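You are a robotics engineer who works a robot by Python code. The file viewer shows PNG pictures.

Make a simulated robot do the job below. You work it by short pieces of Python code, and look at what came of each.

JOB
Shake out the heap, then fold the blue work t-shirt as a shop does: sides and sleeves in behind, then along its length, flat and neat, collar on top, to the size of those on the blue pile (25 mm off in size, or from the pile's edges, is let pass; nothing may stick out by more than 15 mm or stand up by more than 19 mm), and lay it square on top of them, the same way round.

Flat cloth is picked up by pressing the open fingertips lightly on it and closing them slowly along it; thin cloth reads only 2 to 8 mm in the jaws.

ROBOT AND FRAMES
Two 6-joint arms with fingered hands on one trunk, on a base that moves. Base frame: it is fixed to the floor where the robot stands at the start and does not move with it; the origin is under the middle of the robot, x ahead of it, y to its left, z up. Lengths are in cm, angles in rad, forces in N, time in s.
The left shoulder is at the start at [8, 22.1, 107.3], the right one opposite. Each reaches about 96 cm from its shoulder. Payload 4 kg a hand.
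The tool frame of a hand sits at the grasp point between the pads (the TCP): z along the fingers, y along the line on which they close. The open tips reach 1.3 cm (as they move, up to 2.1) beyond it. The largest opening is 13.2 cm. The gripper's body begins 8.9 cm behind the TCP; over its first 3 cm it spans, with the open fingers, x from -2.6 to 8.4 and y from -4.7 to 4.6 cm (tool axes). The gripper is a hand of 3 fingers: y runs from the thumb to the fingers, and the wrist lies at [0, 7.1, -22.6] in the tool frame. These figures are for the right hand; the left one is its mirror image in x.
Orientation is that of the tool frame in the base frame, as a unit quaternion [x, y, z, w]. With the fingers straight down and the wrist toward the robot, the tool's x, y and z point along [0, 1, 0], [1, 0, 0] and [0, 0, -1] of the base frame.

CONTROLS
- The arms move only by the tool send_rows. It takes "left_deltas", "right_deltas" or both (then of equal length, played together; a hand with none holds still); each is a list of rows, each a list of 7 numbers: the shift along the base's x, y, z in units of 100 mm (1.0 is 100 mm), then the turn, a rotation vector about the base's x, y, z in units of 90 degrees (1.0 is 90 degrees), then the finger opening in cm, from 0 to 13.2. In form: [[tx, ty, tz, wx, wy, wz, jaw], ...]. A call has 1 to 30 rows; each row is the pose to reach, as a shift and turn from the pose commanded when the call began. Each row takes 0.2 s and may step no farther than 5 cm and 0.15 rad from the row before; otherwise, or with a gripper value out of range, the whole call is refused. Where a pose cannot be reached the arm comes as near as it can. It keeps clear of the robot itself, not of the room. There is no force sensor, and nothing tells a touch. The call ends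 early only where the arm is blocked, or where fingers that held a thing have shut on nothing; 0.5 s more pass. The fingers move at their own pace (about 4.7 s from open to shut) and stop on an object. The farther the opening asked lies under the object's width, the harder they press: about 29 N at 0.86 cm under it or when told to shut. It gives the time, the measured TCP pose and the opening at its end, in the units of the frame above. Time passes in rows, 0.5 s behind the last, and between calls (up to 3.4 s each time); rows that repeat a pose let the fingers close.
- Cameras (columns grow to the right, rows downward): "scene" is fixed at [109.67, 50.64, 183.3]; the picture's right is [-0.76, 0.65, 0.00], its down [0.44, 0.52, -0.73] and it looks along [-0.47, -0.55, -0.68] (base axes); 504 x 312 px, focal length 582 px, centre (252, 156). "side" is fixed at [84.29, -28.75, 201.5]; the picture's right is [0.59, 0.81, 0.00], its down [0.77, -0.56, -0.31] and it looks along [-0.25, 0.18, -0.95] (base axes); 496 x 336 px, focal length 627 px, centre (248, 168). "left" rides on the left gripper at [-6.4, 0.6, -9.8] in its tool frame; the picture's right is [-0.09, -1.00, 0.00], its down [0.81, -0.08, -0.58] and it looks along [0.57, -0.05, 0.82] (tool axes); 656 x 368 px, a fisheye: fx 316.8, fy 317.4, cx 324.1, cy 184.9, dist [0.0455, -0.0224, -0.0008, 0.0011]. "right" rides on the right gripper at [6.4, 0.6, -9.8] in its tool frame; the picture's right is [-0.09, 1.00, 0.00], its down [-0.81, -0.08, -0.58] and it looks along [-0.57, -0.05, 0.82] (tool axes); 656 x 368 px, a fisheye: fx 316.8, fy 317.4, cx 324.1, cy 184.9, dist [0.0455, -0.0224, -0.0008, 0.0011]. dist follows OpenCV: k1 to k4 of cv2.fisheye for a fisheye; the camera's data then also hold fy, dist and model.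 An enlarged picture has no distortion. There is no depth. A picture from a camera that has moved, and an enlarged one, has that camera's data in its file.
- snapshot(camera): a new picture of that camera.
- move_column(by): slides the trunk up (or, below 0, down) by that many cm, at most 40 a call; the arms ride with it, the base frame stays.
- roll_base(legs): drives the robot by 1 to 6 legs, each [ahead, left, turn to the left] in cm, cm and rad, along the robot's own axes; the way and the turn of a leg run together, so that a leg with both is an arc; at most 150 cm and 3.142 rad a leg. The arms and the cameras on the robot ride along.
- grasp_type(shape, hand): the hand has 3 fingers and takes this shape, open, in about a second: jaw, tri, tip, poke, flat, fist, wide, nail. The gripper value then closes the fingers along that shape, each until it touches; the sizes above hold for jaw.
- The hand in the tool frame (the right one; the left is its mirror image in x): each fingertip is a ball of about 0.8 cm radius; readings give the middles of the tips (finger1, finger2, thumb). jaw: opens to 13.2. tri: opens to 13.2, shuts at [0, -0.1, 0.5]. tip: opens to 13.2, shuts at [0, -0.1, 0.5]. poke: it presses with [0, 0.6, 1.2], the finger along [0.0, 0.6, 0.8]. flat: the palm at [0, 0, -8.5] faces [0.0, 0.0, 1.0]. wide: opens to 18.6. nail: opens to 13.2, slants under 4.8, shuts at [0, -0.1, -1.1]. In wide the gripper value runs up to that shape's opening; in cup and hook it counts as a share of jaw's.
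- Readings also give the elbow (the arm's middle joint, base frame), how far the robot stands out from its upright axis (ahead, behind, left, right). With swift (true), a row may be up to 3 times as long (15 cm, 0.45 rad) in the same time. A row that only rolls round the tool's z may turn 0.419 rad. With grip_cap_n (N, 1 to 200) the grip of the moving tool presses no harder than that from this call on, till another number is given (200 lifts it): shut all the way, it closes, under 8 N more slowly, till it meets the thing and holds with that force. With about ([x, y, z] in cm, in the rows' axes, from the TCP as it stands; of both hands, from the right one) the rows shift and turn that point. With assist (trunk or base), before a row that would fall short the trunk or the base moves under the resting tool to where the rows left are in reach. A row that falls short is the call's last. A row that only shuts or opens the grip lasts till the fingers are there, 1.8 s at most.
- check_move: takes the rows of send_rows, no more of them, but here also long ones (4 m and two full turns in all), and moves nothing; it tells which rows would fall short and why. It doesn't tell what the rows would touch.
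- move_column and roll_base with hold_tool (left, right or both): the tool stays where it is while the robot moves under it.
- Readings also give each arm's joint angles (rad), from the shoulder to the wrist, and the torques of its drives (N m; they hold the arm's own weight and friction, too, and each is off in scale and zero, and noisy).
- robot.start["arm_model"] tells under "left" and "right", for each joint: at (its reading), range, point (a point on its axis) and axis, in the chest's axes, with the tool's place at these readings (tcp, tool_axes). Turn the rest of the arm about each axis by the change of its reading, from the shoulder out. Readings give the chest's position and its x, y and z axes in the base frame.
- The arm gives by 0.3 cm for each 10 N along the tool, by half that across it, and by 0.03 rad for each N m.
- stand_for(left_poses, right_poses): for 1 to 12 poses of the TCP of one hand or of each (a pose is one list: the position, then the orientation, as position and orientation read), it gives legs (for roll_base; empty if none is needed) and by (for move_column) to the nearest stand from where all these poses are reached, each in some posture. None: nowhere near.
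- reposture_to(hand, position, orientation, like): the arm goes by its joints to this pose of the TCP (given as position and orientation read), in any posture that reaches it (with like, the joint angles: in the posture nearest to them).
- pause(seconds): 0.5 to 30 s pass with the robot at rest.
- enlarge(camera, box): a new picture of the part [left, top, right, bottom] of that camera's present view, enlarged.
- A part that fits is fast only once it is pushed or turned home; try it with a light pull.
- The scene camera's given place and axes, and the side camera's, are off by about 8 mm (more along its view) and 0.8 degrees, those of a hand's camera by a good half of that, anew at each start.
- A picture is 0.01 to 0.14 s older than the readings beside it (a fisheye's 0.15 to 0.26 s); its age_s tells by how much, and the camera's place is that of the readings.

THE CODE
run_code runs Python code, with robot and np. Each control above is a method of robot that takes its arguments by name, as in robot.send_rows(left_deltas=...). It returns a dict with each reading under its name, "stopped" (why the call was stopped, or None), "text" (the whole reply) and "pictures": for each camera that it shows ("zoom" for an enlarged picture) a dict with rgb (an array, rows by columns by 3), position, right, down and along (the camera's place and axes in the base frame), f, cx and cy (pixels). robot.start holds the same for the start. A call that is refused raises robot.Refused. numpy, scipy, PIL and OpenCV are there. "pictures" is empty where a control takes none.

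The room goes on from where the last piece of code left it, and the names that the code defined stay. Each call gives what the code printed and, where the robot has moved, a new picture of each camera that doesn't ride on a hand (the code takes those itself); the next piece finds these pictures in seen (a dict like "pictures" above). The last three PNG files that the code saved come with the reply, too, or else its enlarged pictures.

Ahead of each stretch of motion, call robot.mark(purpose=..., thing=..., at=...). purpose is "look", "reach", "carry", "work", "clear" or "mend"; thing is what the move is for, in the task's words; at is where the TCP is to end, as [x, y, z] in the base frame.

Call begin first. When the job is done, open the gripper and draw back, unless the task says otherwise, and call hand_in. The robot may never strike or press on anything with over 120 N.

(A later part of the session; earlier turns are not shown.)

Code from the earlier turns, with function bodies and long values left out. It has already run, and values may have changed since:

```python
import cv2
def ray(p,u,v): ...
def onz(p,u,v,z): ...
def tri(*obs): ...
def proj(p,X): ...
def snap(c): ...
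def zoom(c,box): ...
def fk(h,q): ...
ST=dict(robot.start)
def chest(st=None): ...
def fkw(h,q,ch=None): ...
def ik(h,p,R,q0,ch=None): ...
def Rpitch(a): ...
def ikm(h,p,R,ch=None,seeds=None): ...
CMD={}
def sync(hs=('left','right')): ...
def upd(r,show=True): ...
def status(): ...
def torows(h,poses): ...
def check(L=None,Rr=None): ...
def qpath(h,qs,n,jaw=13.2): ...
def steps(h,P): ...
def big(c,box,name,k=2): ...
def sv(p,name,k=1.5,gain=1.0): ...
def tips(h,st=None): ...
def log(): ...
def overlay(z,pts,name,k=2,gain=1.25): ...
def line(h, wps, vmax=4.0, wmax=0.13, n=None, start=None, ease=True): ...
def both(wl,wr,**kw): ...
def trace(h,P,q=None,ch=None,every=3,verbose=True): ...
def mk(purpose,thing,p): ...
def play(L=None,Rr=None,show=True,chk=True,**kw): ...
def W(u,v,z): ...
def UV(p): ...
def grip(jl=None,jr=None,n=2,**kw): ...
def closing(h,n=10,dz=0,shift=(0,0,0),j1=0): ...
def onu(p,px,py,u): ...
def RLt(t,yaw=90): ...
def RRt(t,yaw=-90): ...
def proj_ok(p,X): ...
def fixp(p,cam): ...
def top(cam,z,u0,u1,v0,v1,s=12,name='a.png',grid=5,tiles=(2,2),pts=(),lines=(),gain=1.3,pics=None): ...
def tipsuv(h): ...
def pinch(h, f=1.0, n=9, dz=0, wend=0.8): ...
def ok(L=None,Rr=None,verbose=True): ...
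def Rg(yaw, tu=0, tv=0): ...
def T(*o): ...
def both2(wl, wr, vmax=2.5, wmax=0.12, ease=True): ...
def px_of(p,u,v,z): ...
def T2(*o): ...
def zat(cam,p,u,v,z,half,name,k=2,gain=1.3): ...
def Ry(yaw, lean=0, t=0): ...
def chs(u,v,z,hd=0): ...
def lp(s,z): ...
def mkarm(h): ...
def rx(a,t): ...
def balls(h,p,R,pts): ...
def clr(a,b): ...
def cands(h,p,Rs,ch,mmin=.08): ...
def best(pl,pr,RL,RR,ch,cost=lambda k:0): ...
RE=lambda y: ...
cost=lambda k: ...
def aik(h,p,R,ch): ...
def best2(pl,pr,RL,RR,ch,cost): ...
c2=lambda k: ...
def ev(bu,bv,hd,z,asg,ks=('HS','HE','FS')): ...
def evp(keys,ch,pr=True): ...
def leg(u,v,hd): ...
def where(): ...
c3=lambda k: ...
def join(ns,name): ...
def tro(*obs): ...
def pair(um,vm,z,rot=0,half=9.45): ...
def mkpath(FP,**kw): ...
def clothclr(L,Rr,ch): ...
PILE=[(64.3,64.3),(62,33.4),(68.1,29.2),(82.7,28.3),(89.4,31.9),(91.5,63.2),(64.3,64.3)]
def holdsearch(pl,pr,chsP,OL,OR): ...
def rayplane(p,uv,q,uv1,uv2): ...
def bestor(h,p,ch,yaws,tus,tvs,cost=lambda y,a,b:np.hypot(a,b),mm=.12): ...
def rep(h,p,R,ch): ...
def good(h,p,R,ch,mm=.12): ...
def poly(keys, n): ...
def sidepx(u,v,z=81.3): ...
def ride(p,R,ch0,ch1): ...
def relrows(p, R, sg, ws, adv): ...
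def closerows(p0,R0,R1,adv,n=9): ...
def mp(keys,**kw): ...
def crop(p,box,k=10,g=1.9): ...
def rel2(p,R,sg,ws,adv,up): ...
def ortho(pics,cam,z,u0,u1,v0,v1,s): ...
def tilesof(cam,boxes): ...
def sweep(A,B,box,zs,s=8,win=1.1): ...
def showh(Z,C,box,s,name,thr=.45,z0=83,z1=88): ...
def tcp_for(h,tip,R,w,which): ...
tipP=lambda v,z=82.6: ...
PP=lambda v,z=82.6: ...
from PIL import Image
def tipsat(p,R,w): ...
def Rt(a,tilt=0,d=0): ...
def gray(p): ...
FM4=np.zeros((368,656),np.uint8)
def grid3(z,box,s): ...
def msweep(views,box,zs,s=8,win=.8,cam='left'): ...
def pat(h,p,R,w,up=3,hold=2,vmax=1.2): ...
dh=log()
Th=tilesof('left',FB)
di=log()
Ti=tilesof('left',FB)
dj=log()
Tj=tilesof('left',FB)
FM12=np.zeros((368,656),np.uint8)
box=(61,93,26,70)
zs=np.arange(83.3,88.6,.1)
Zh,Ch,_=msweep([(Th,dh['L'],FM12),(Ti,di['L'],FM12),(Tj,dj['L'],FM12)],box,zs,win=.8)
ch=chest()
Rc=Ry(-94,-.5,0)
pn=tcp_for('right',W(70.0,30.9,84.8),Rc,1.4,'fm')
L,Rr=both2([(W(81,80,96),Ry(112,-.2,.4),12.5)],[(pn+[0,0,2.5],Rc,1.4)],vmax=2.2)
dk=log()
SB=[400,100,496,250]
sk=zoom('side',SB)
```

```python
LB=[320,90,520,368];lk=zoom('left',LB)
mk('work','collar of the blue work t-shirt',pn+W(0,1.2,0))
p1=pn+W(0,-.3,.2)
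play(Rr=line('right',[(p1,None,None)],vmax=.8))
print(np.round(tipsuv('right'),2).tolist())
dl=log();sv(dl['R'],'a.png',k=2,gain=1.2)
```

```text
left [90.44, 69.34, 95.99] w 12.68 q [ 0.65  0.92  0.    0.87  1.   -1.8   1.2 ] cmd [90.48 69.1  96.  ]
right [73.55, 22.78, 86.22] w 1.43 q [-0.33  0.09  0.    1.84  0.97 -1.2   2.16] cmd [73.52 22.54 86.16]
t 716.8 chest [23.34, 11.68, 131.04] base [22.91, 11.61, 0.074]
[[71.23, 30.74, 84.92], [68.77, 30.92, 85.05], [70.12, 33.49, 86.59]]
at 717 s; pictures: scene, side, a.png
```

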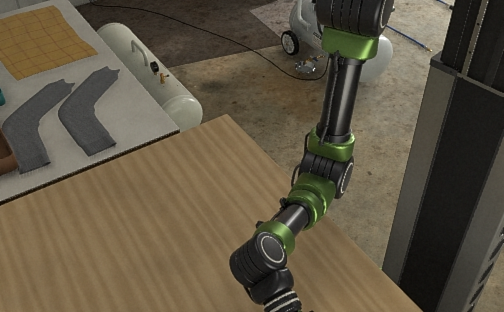

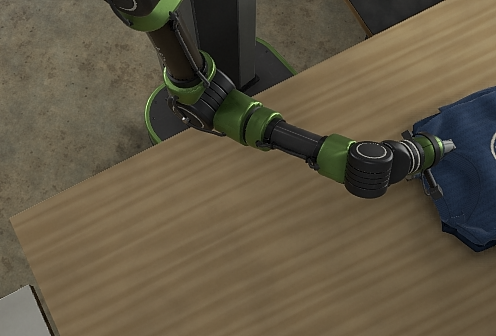

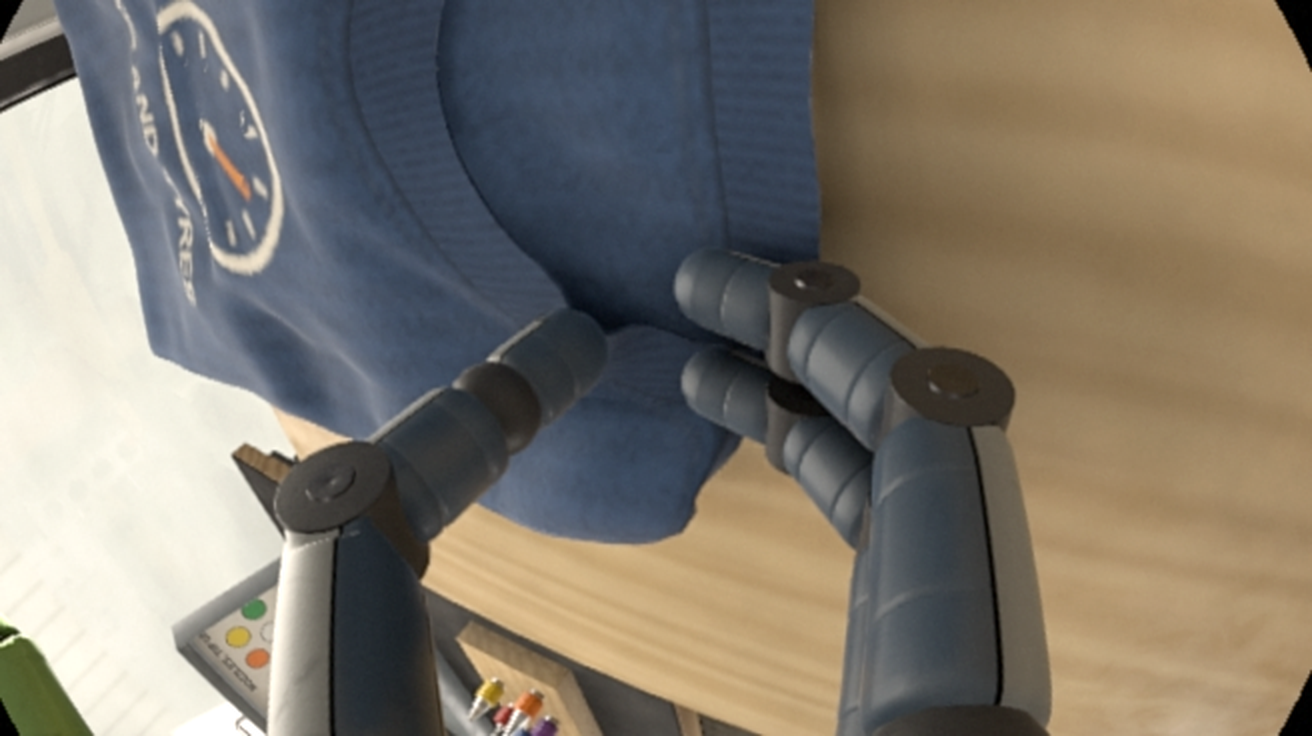

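```python
dv_=W(.078,1,0)
p2=p1+dv_*.7+[0,0,-.08]
play(Rr=line('right',[(p2,None,None)],vmax=.25,ease=False))
print(np.round(tipsuv('right'),2).tolist())
dm=log();sv(dm['R'],'a.png',k=2,gain=1.2)
def ovl(A,B,name,g=1.5,k=1):
    a=A['rgb'].astype(float).mean(2);b=B['rgb'].astype(float).mean(2);b*=np.median(a)/np.median(b)
    im=Image.fromarray(np.clip(np.stack([a,b,b],-1)*g,0,255).astype(np.uint8));im.resize((int(im.width*k),int(im.height*k)),Image.LANCZOS).save(name)
ovl(sk,zoom('side',SB),'b.png',k=1.6);ovl(lk,zoom('left',LB),'c.png',k=1.4)
```

```text
left [90.44, 69.32, 95.99] w 12.68 q [ 0.65  0.92  0.    0.87  1.   -1.8   1.2 ] cmd [90.48 69.1  96.  ]
right [73.64, 23.38, 86.14] w 1.44 q [-0.35  0.1   0.    1.83  0.96 -1.19  2.17] cmd [73.67 23.23 86.08]
t 717.8 chest [23.33, 11.66, 131.04] base [22.91, 11.6, 0.074]
[[71.24, 31.34, 84.84], [68.78, 31.52, 84.98], [70.14, 34.1, 86.51]]
at 718 s; pictures: scene, side, a.png, b.png, c.png
```

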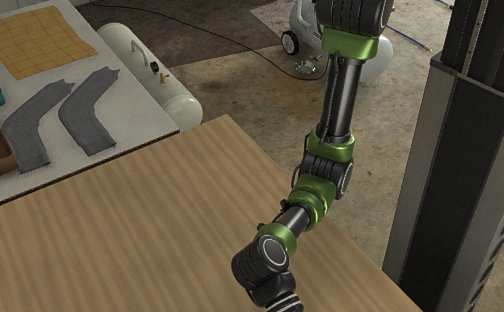

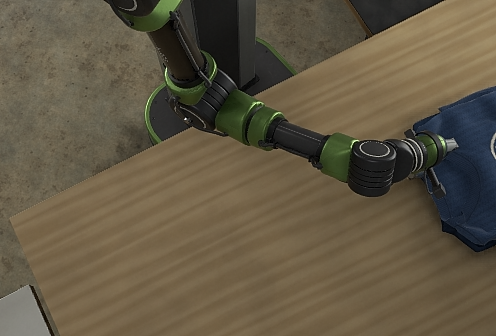

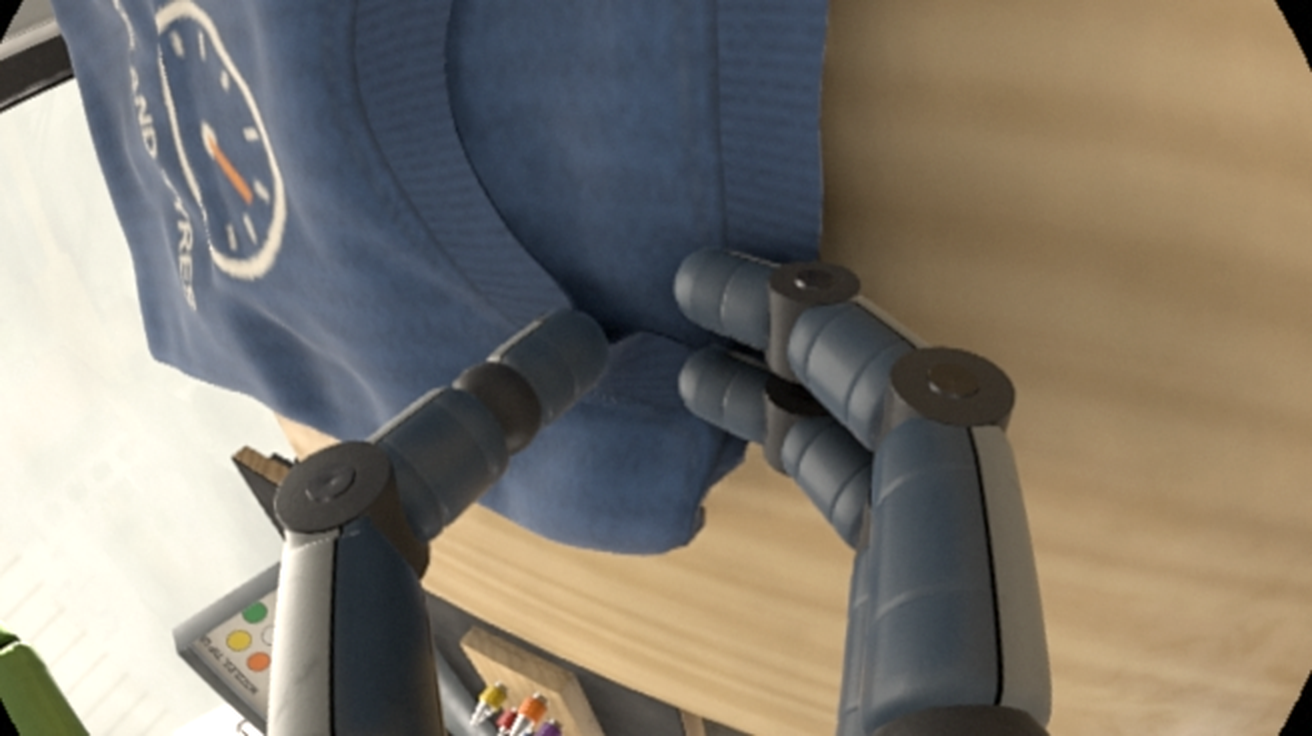

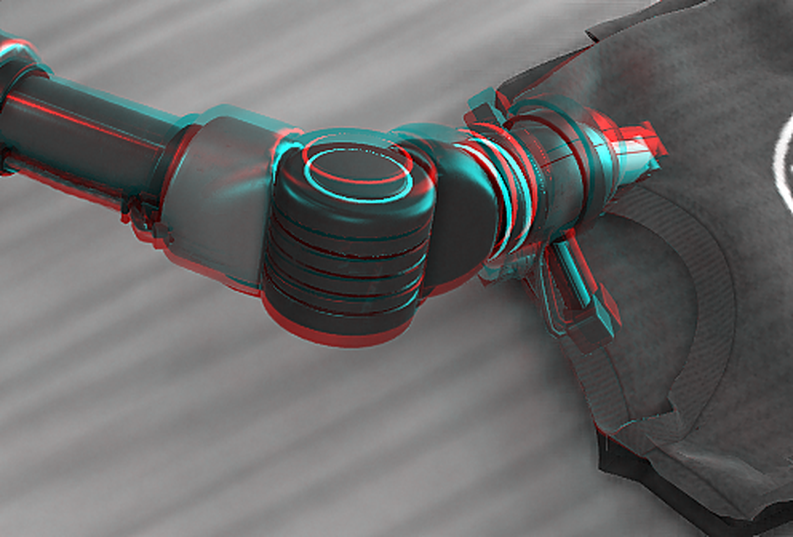

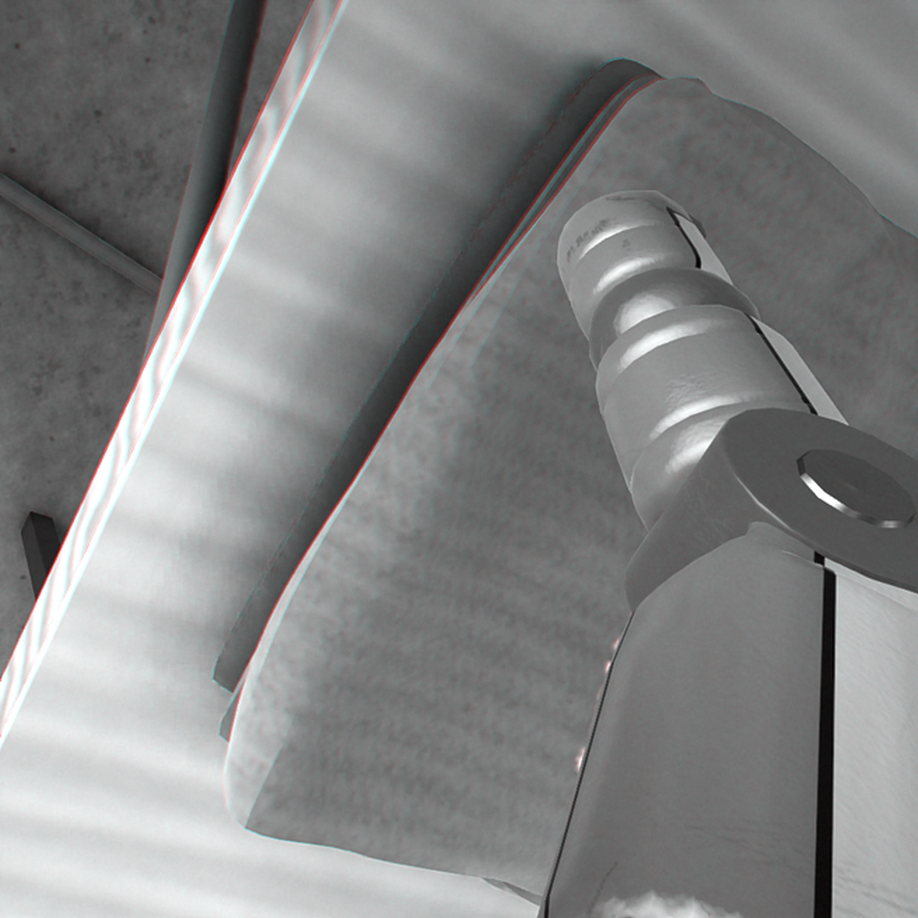

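```python
p3=p2+dv_*.45
play(Rr=line('right',[(p3,None,None)],vmax=.25,ease=False),show=False)
pf=tcp_for('right',W(80.3,29.9,84.85),Rc,1.4,'fm')+[0,0,.15]
mk('reach','collar of the blue work t-shirt',pf+[0,0,2.5])
play(Rr=line('right',[(p3+[0,0,2.2],None,None),((p3+pf)/2+[0,0,3.2],None,None),(pf+[0,0,2.5],None,None)],vmax=1.8))
print(np.round(tipsuv('right'),2).tolist())
dn=log();sv(dn['R'],'a.png',k=2,gain=1.2)
sv(zoom('side',SB),'b.png',k=1.5,gain=1.8)
```

```text
left [90.49, 69.38, 95.95] w 12.68 q [ 0.65  0.92  0.    0.87  1.   -1.8   1.2 ] cmd [90.48 69.1  96.  ]
right [83.58, 20.78, 88.65] w 1.48 q [-0.22  0.34  0.    1.59  1.03 -1.29  2.09] cmd [83.65 20.54 88.66]
t 721.4 chest [23.41, 11.68, 131.03] base [22.91, 11.6, 0.074]
[[81.43, 30.02, 87.35], [78.97, 30.2, 87.49], [80.32, 32.78, 89.02]]
at 721 s; pictures: scene, side, a.png, b.png
```

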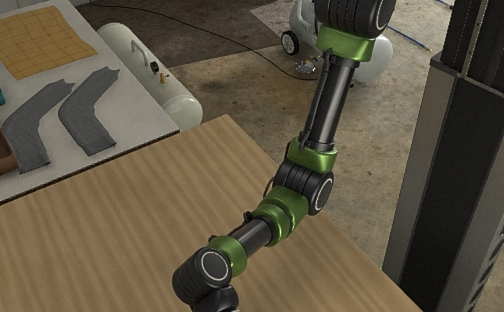

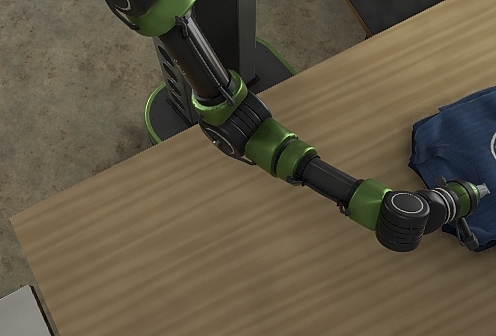

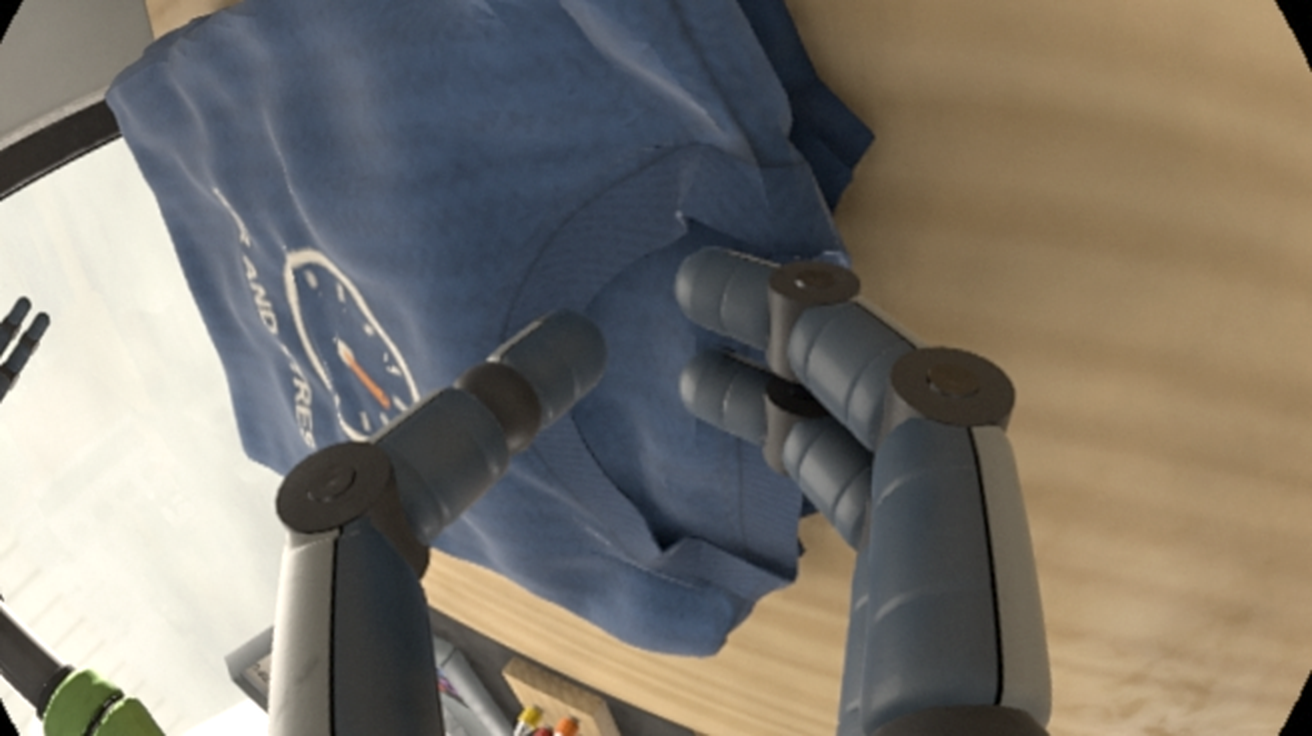

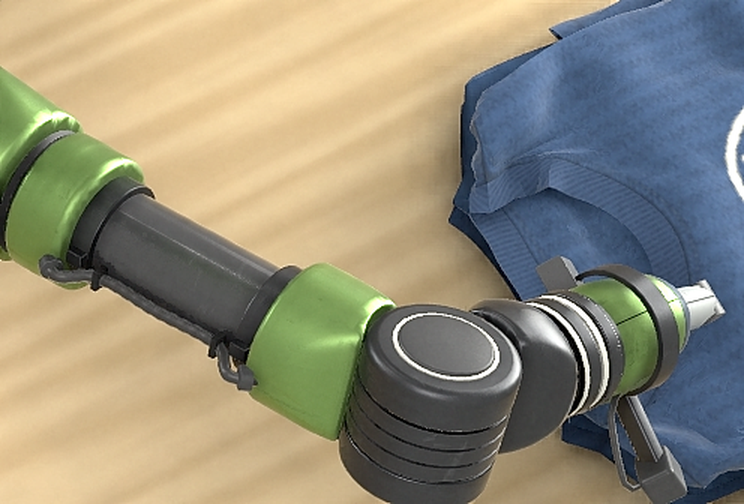

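```python
p1=pf+W(.5,-.4,-.05)
mk('work','collar of the blue work t-shirt',p1+dv_*1.1)
play(Rr=line('right',[(p1,None,None)],vmax=.8),show=False)
print(np.round(tipsuv('right'),2).tolist(),np.round(np.array(ST['right position'])-p1,2) if 'right position' in ST else list(ST)[:40])
do=log();sv(do['R'],'a.png',k=2,gain=1.2)
```

```text
[[81.96, 29.81, 84.98], [79.53, 29.83, 84.97], [80.89, 32.4, 86.5]] ['stopped', 'text', 't', 'left_position', 'left_orientation', 'left_grip_width', 'left_shape', 'left_fingertips', 'left_joint angles', 'left_joint torques', 'left_elbow', 'right_position', 'right_orientation', 'right_grip_width', 'right_shape', 'right_fingertips', 'right_joint angles', 'right_joint torques', 'right_elbow', 'trunk travel left (down, up)', 'robot x, y, heading', 'stands out', 'chest position', 'chest axes', 'pictures', 'arm_model', "left joints allow a turn about the tool's z of", 'left hand out of reach, approached as far as the arm can', "right joints allow a turn about the tool's z of", 'stopped in row 9 (right hand)', 'stopped in leg 1', 'stopped in row 10 (right hand)', 'stopped in row 6 (left hand)']
at 723 s; pictures: scene, side, a.png
```

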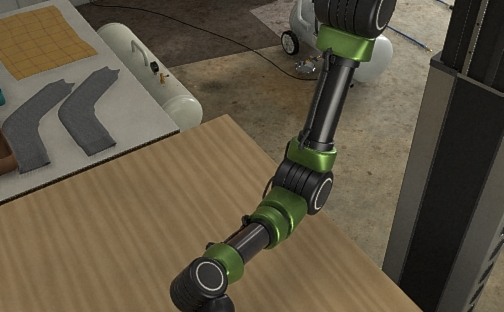

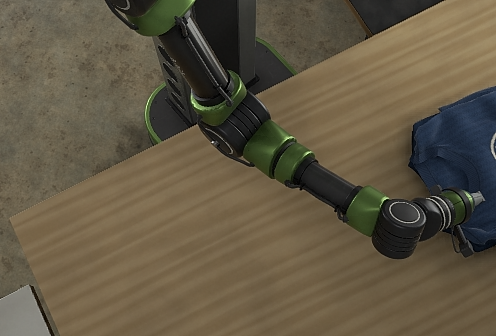

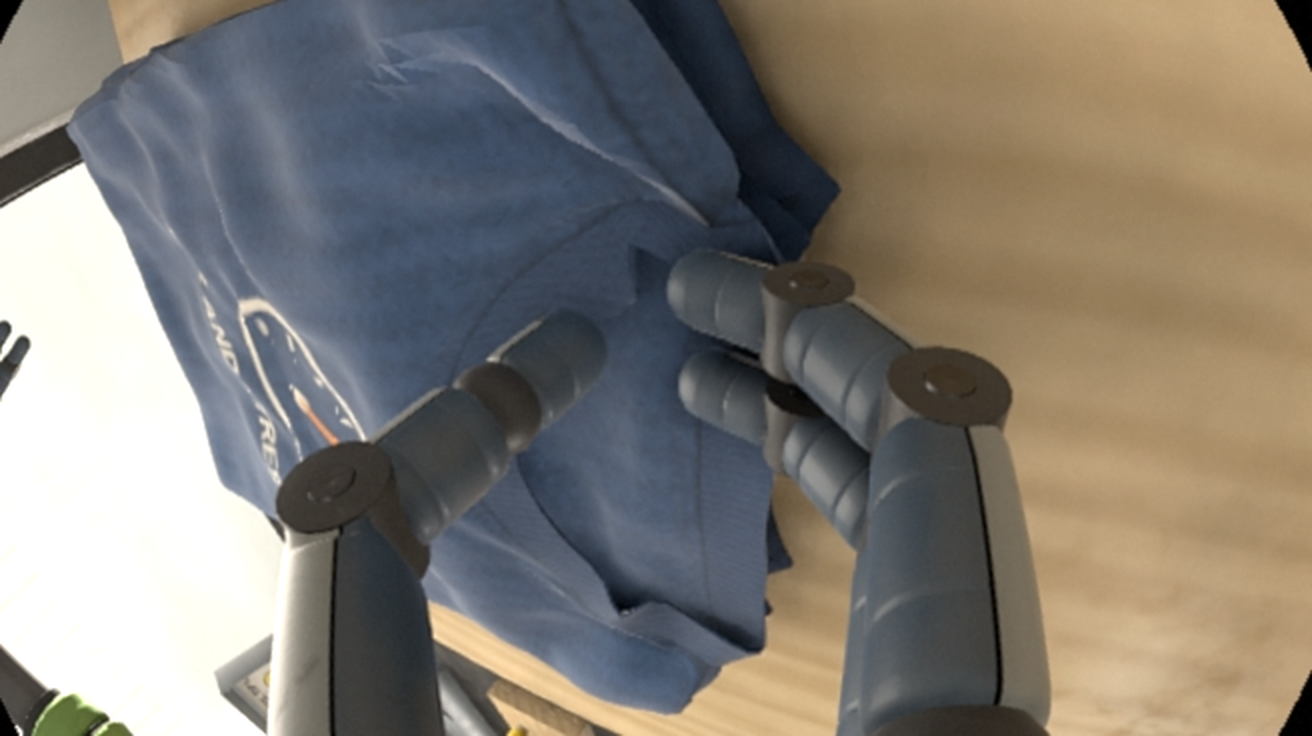

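```python
p3=p1+dv_*1.15+[0,0,-.05]
play(Rr=line('right',[(p3,None,None)],vmax=.25,ease=False),show=False)
mk('reach','blue work t-shirt',W(69,53,90))
play(Rr=line('right',[(p3+[0,0,2.2],None,None),(W(74,36,93),Ry(-92,-.4,0),2.5)],vmax=2.0))
dp=log();sv(dp['R'],'a.png',k=2,gain=1.2)
RB=[[0,0,260,260],[200,0,460,260],[396,0,656,260],[100,150,318,368],[220,150,438,368],[340,150,558,368]]
Tp=tilesof('right',RB)
top('right',84.2,58,92,22,45,s=24,name='b.png',lines=[PILE],grid=1,pics=Tp)
ovl(lk,zoom('left',LB),'c.png',k=1.2)
```

```text
left [90.49, 69.37, 95.96] w 12.68 q [ 0.65  0.92  0.    0.87  1.   -1.8   1.2 ] cmd [90.48 69.1  96.  ]
right [77.95, 26.55, 92.94] w 2.52 q [-0.39  0.34  0.    1.76  0.83 -1.35  2.34] cmd [77.96 26.34 93.  ]
t 729.4 chest [23.38, 11.71, 131.03] base [22.91, 11.6, 0.074]
at 729 s; pictures: scene, side, a.png, b.png, c.png
```

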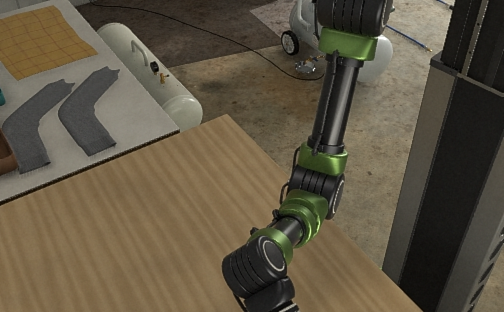

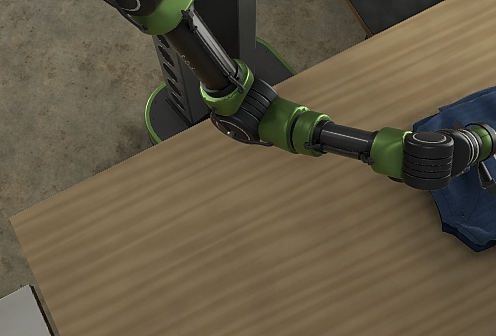

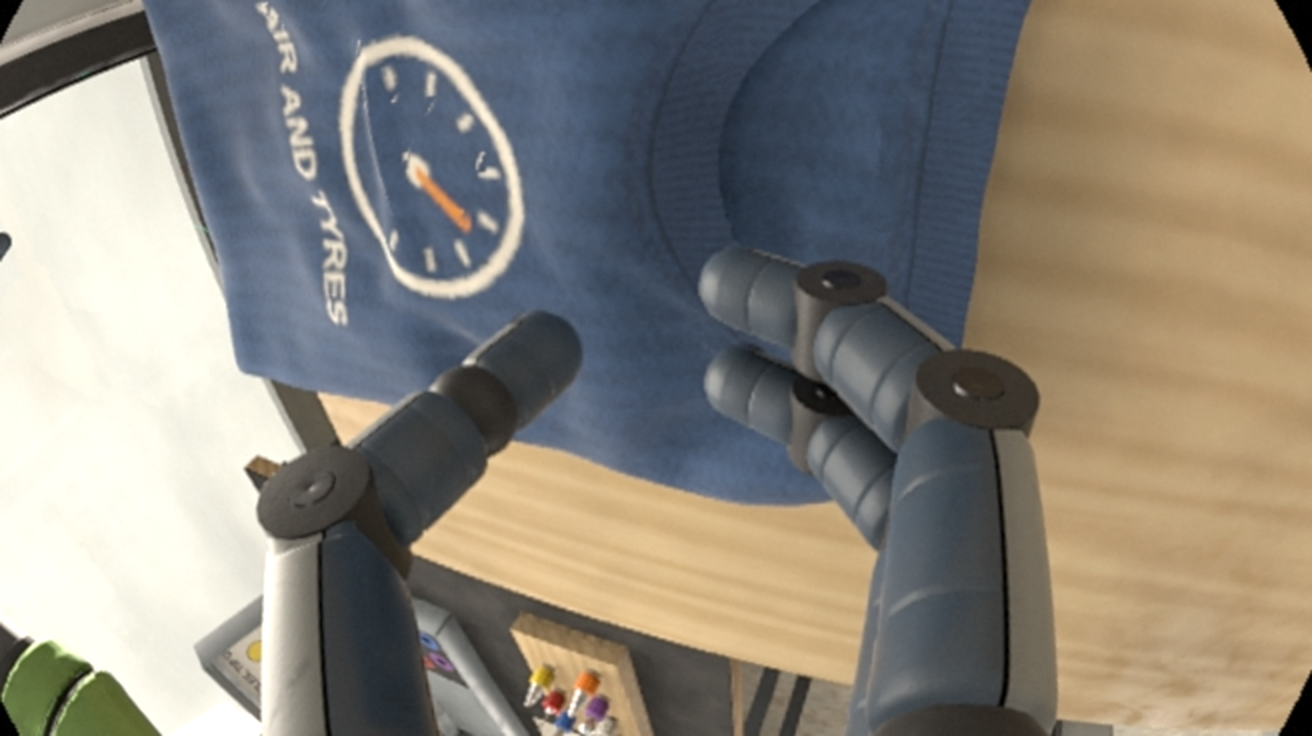

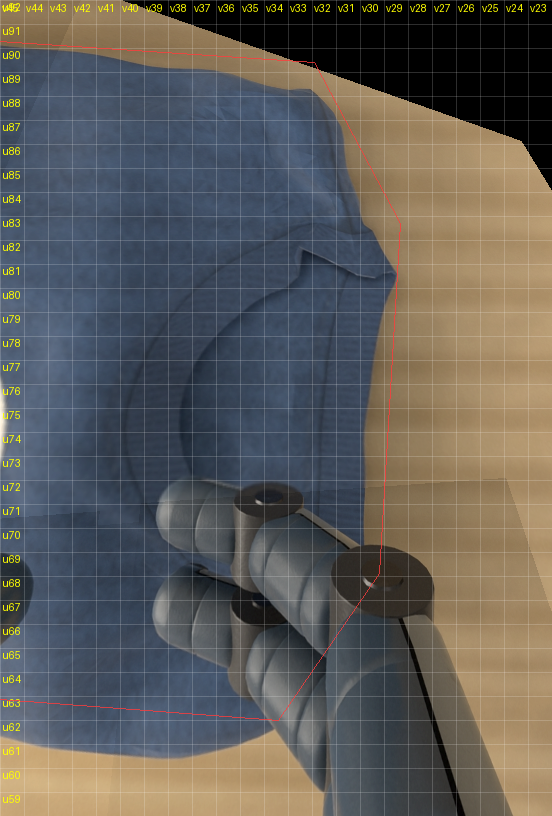

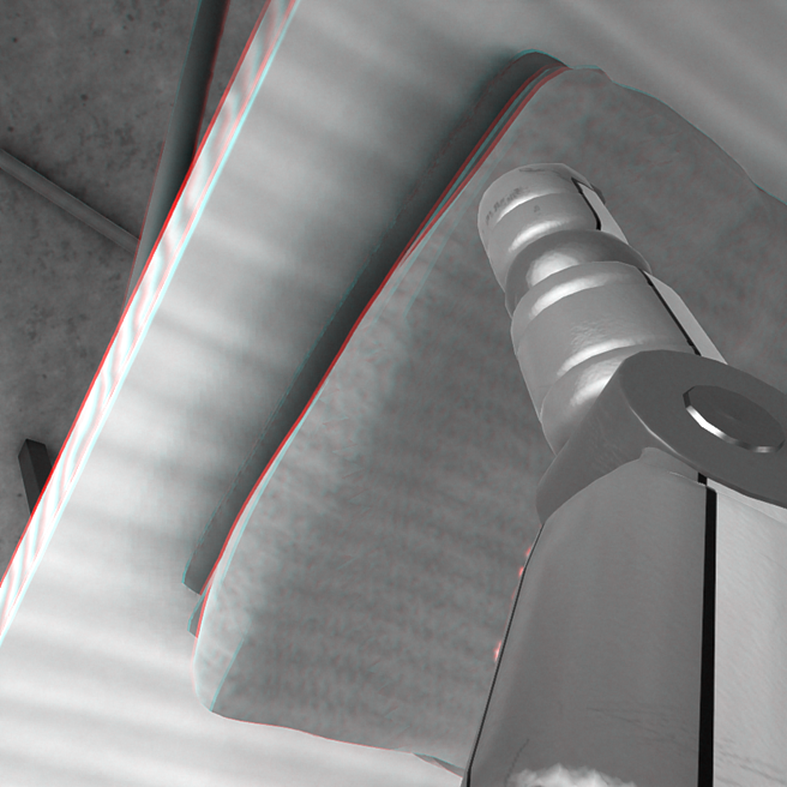

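```python
play(Rr=line('right',[(W(71.5,46,93),Ry(-92,-.25,0),4.0)],vmax=2.5),show=False)
dq=log();Tq=tilesof('right',RB)
play(Rr=line('right',[(W(69.5,53,91.5),Ry(-92,-.1,0),4.0)],vmax=2.5))
dr=log();Tr=tilesof('right',RB)
sv(dq['R'],'b.png',k=2,gain=1.2);sv(dr['R'],'c.png',k=2,gain=1.2)
FM4R=FM4[:,::-1].copy();FM4R=cv2.dilate(FM4R,np.ones((15,15),np.uint8))
boxn=(60,82,36,70)
Zq,Cq,_=msweep([(Tq,dq['R'],FM4R),(Tr,dr['R'],FM4R)],boxn,zs,win=.8,cam='right');showh(Zq,Cq,boxn,8,'a.png',thr=.25,z0=84,z1=88)
```

```text
left [90.5, 69.36, 95.97] w 12.68 q [ 0.65  0.92  0.    0.88  1.   -1.8   1.2 ] cmd [90.48 69.1  96.  ]
right [75.62, 44.02, 91.44] w 3.98 q [-0.75  0.71  0.    1.21  0.43 -1.24  2.56] cmd [75.65 43.77 91.5 ]
t 732.4 chest [23.4, 11.79, 131.03] base [22.91, 11.61, 0.074]
at 732 s; pictures: scene, side, b.png, c.png, a.png
```

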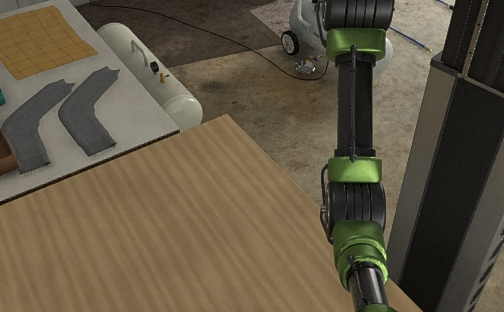

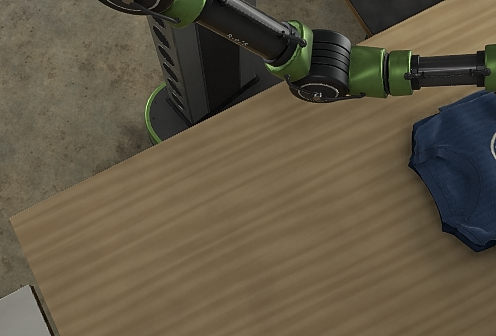

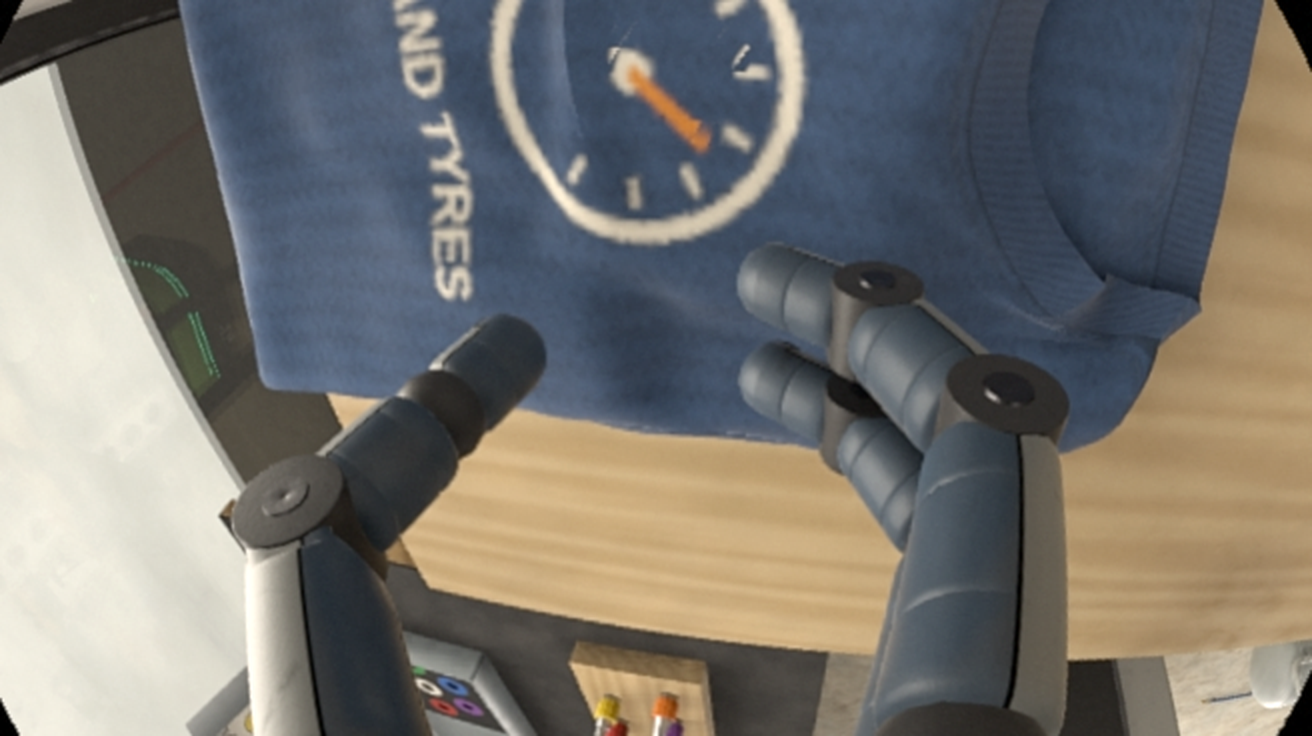

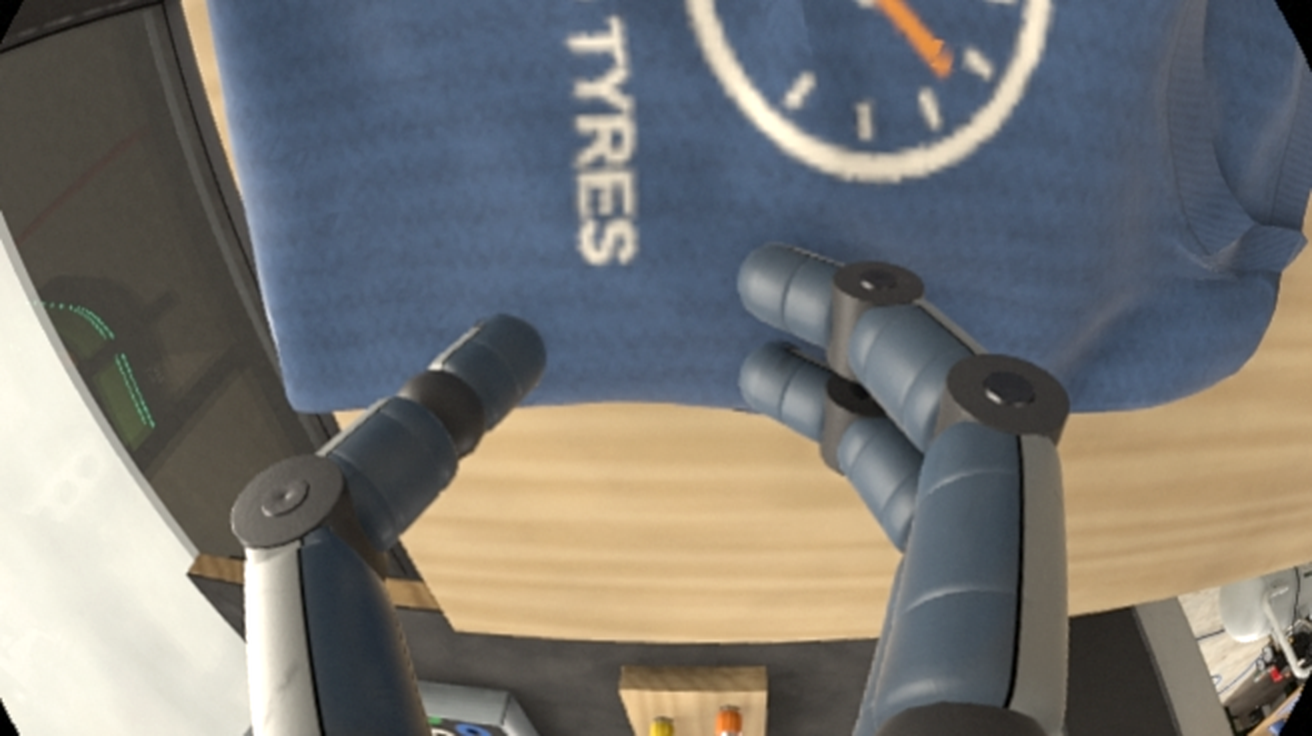

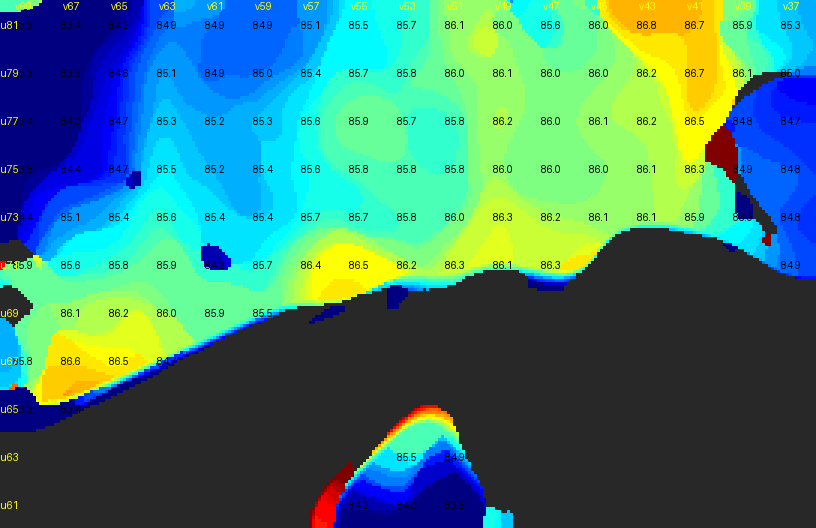

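```python
RP=Ry(-92,-.03,0)
pA=W(68.3,53.6,86.35);pB=W(65.8,61.7,86.45);RP2=Ry(-94,-.06,0)
print(tipsat(pA,RP,4),tipsat(pB,RP2,4))
print(evp([((CMD['left'][0],CMD['left'][1]),x) for x in ((pA,RP),(pB+[0,0,3],RP2),(pB,RP2))],chest()))
mk('work','blue work t-shirt',pA)
play(Rr=line('right',[(pA+[0,0,2.4],RP,None)],vmax=1.6,ease=False)+line('right',[(pA,None,None),(pA,None,None)],vmax=1.0,ease=False,start=[pA+[0,0,2.4],RP,4.0]),show=False)
print(np.round(tipsuv('right'),2).tolist())
mk('work','blue work t-shirt',pB)
play(Rr=line('right',[(pA+[0,0,2.2],None,None),((pA+pB)/2+[0,0,3.6],None,None),(pB+[0,0,3.0],RP2,None)],vmax=2.0))
ds=log();Ts=tilesof('right',RB);sv(ds['R'],'a.png',k=2,gain=1.2);sv(ds['L'],'b.png',k=2,gain=1.2)
```

```text
[[69.4  50.78 85.77]
 [67.   50.86 85.77]
 [68.4  56.41 86.03]] [[66.8  58.86 85.78]
 [64.41 59.03 85.78]
 [66.   64.51 86.22]]
['m0.21/0.46 c14.6 e111/105', 'm0.21/0.37 c8.3 e111/111', 'm0.21/0.41 c8.5 e111/112']
[[69.38, 50.98, 85.96], [66.88, 51.09, 85.98], [68.33, 56.79, 86.22]]
left [90.5, 69.39, 95.95] w 12.68 q [ 0.65  0.92  0.    0.88  1.   -1.8   1.2 ] cmd [90.48 69.1  96.  ]
right [73.09, 53.16, 89.39] w 4.03 q [-0.89  0.93  0.    0.74  0.33 -0.99  2.64] cmd [73.08 52.87 89.45]
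t 736.4 chest [23.39, 11.84, 131.03] base [22.91, 11.6, 0.074]
at 736 s; pictures: scene, side, a.png, b.png
```

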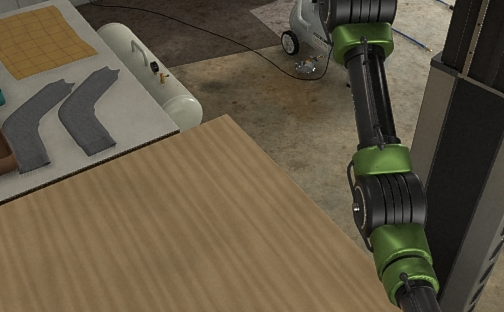

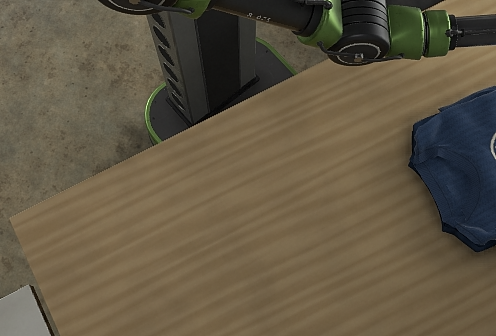

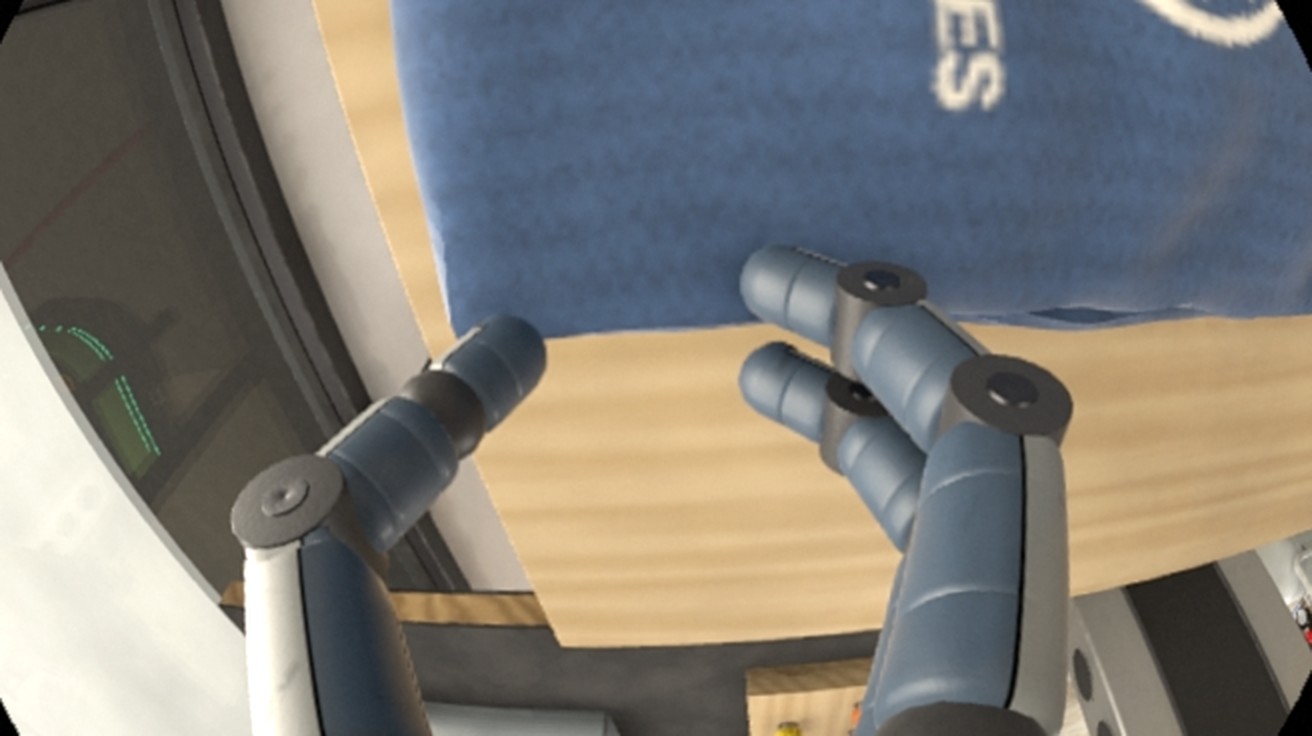

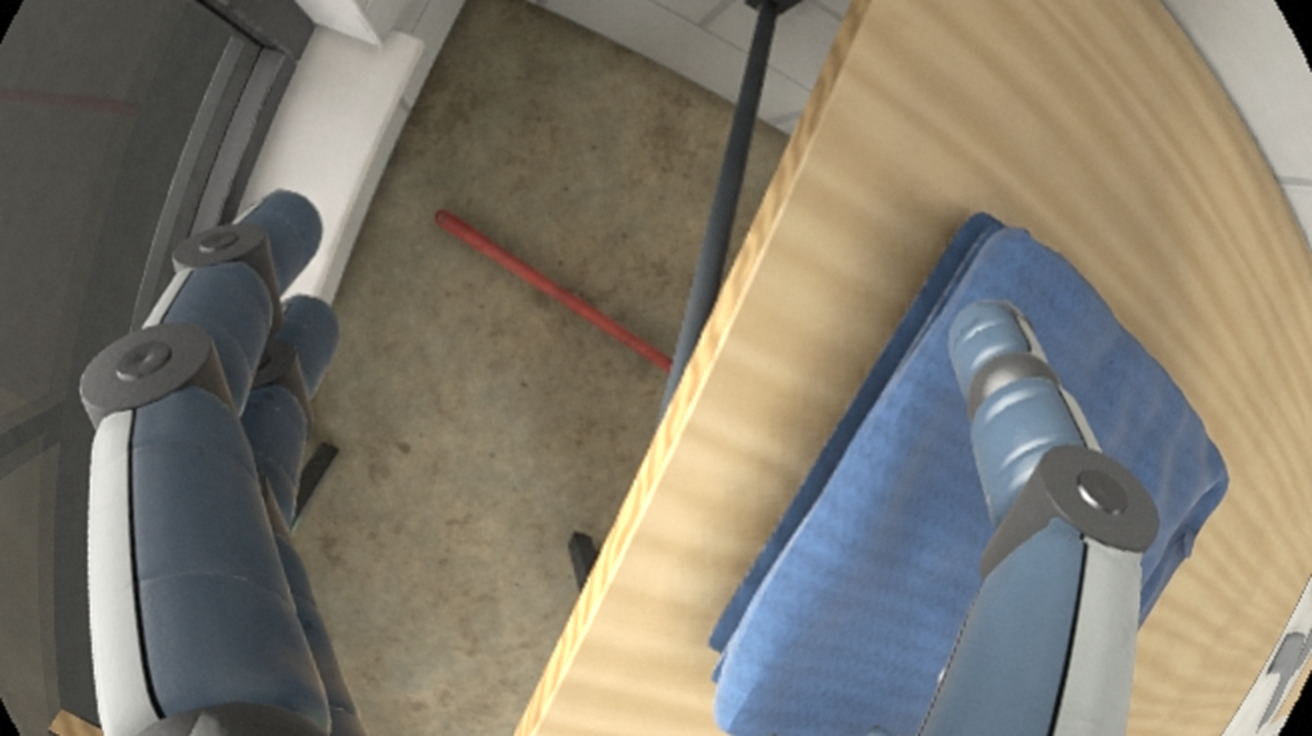

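```python
lk2=zoom('left',LB)
pB=W(66.1,61.5,86.45);RP2=Ry(-88,-.06,0)
mk('work','blue work t-shirt',pB)
play(Rr=line('right',[(pB,RP2,None),(pB,None,None)],vmax=1.0,ease=False),show=False)
print(np.round(tipsuv('right'),2).tolist())
mk('reach','hem of the blue work t-shirt',W(58.5,50,85))
play(Rr=line('right',[(pB+[0,0,2.6],None,None),(W(63,58.5,91),Ry(-90,-.12,.03),4.0)],vmax=1.8))
dt=log();Tt=tilesof('right',RB);sv(dt['R'],'a.png',k=2,gain=1.2)
ovl(lk2,zoom('left',LB),'b.png',k=1.2)
top('right',84.5,57,72,34,72,s=30,name='c.png',lines=[PILE],grid=1,gain=1.6,pics=Tt)
print(UV(np.array(dt['R']['position'])))
```

```text
[[67.41, 58.98, 85.87], [64.91, 58.92, 85.89], [65.95, 64.69, 86.25]]
left [90.5, 69.38, 95.95] w 12.68 q [ 0.65  0.92  0.    0.87  1.   -1.8   1.2 ] cmd [90.48 69.1  96.  ]
right [69.85, 50.24, 91.0] w 4.0 q [-0.89  0.73  0.    1.16  0.35 -1.15  2.63] cmd [69.9  50.05 91.  ]
t 740.6 chest [23.37, 11.82, 131.03] base [22.91, 11.6, 0.074]
[ 69.11  56.92 100.9 ]
at 741 s; pictures: scene, side, a.png, b.png, c.png
```

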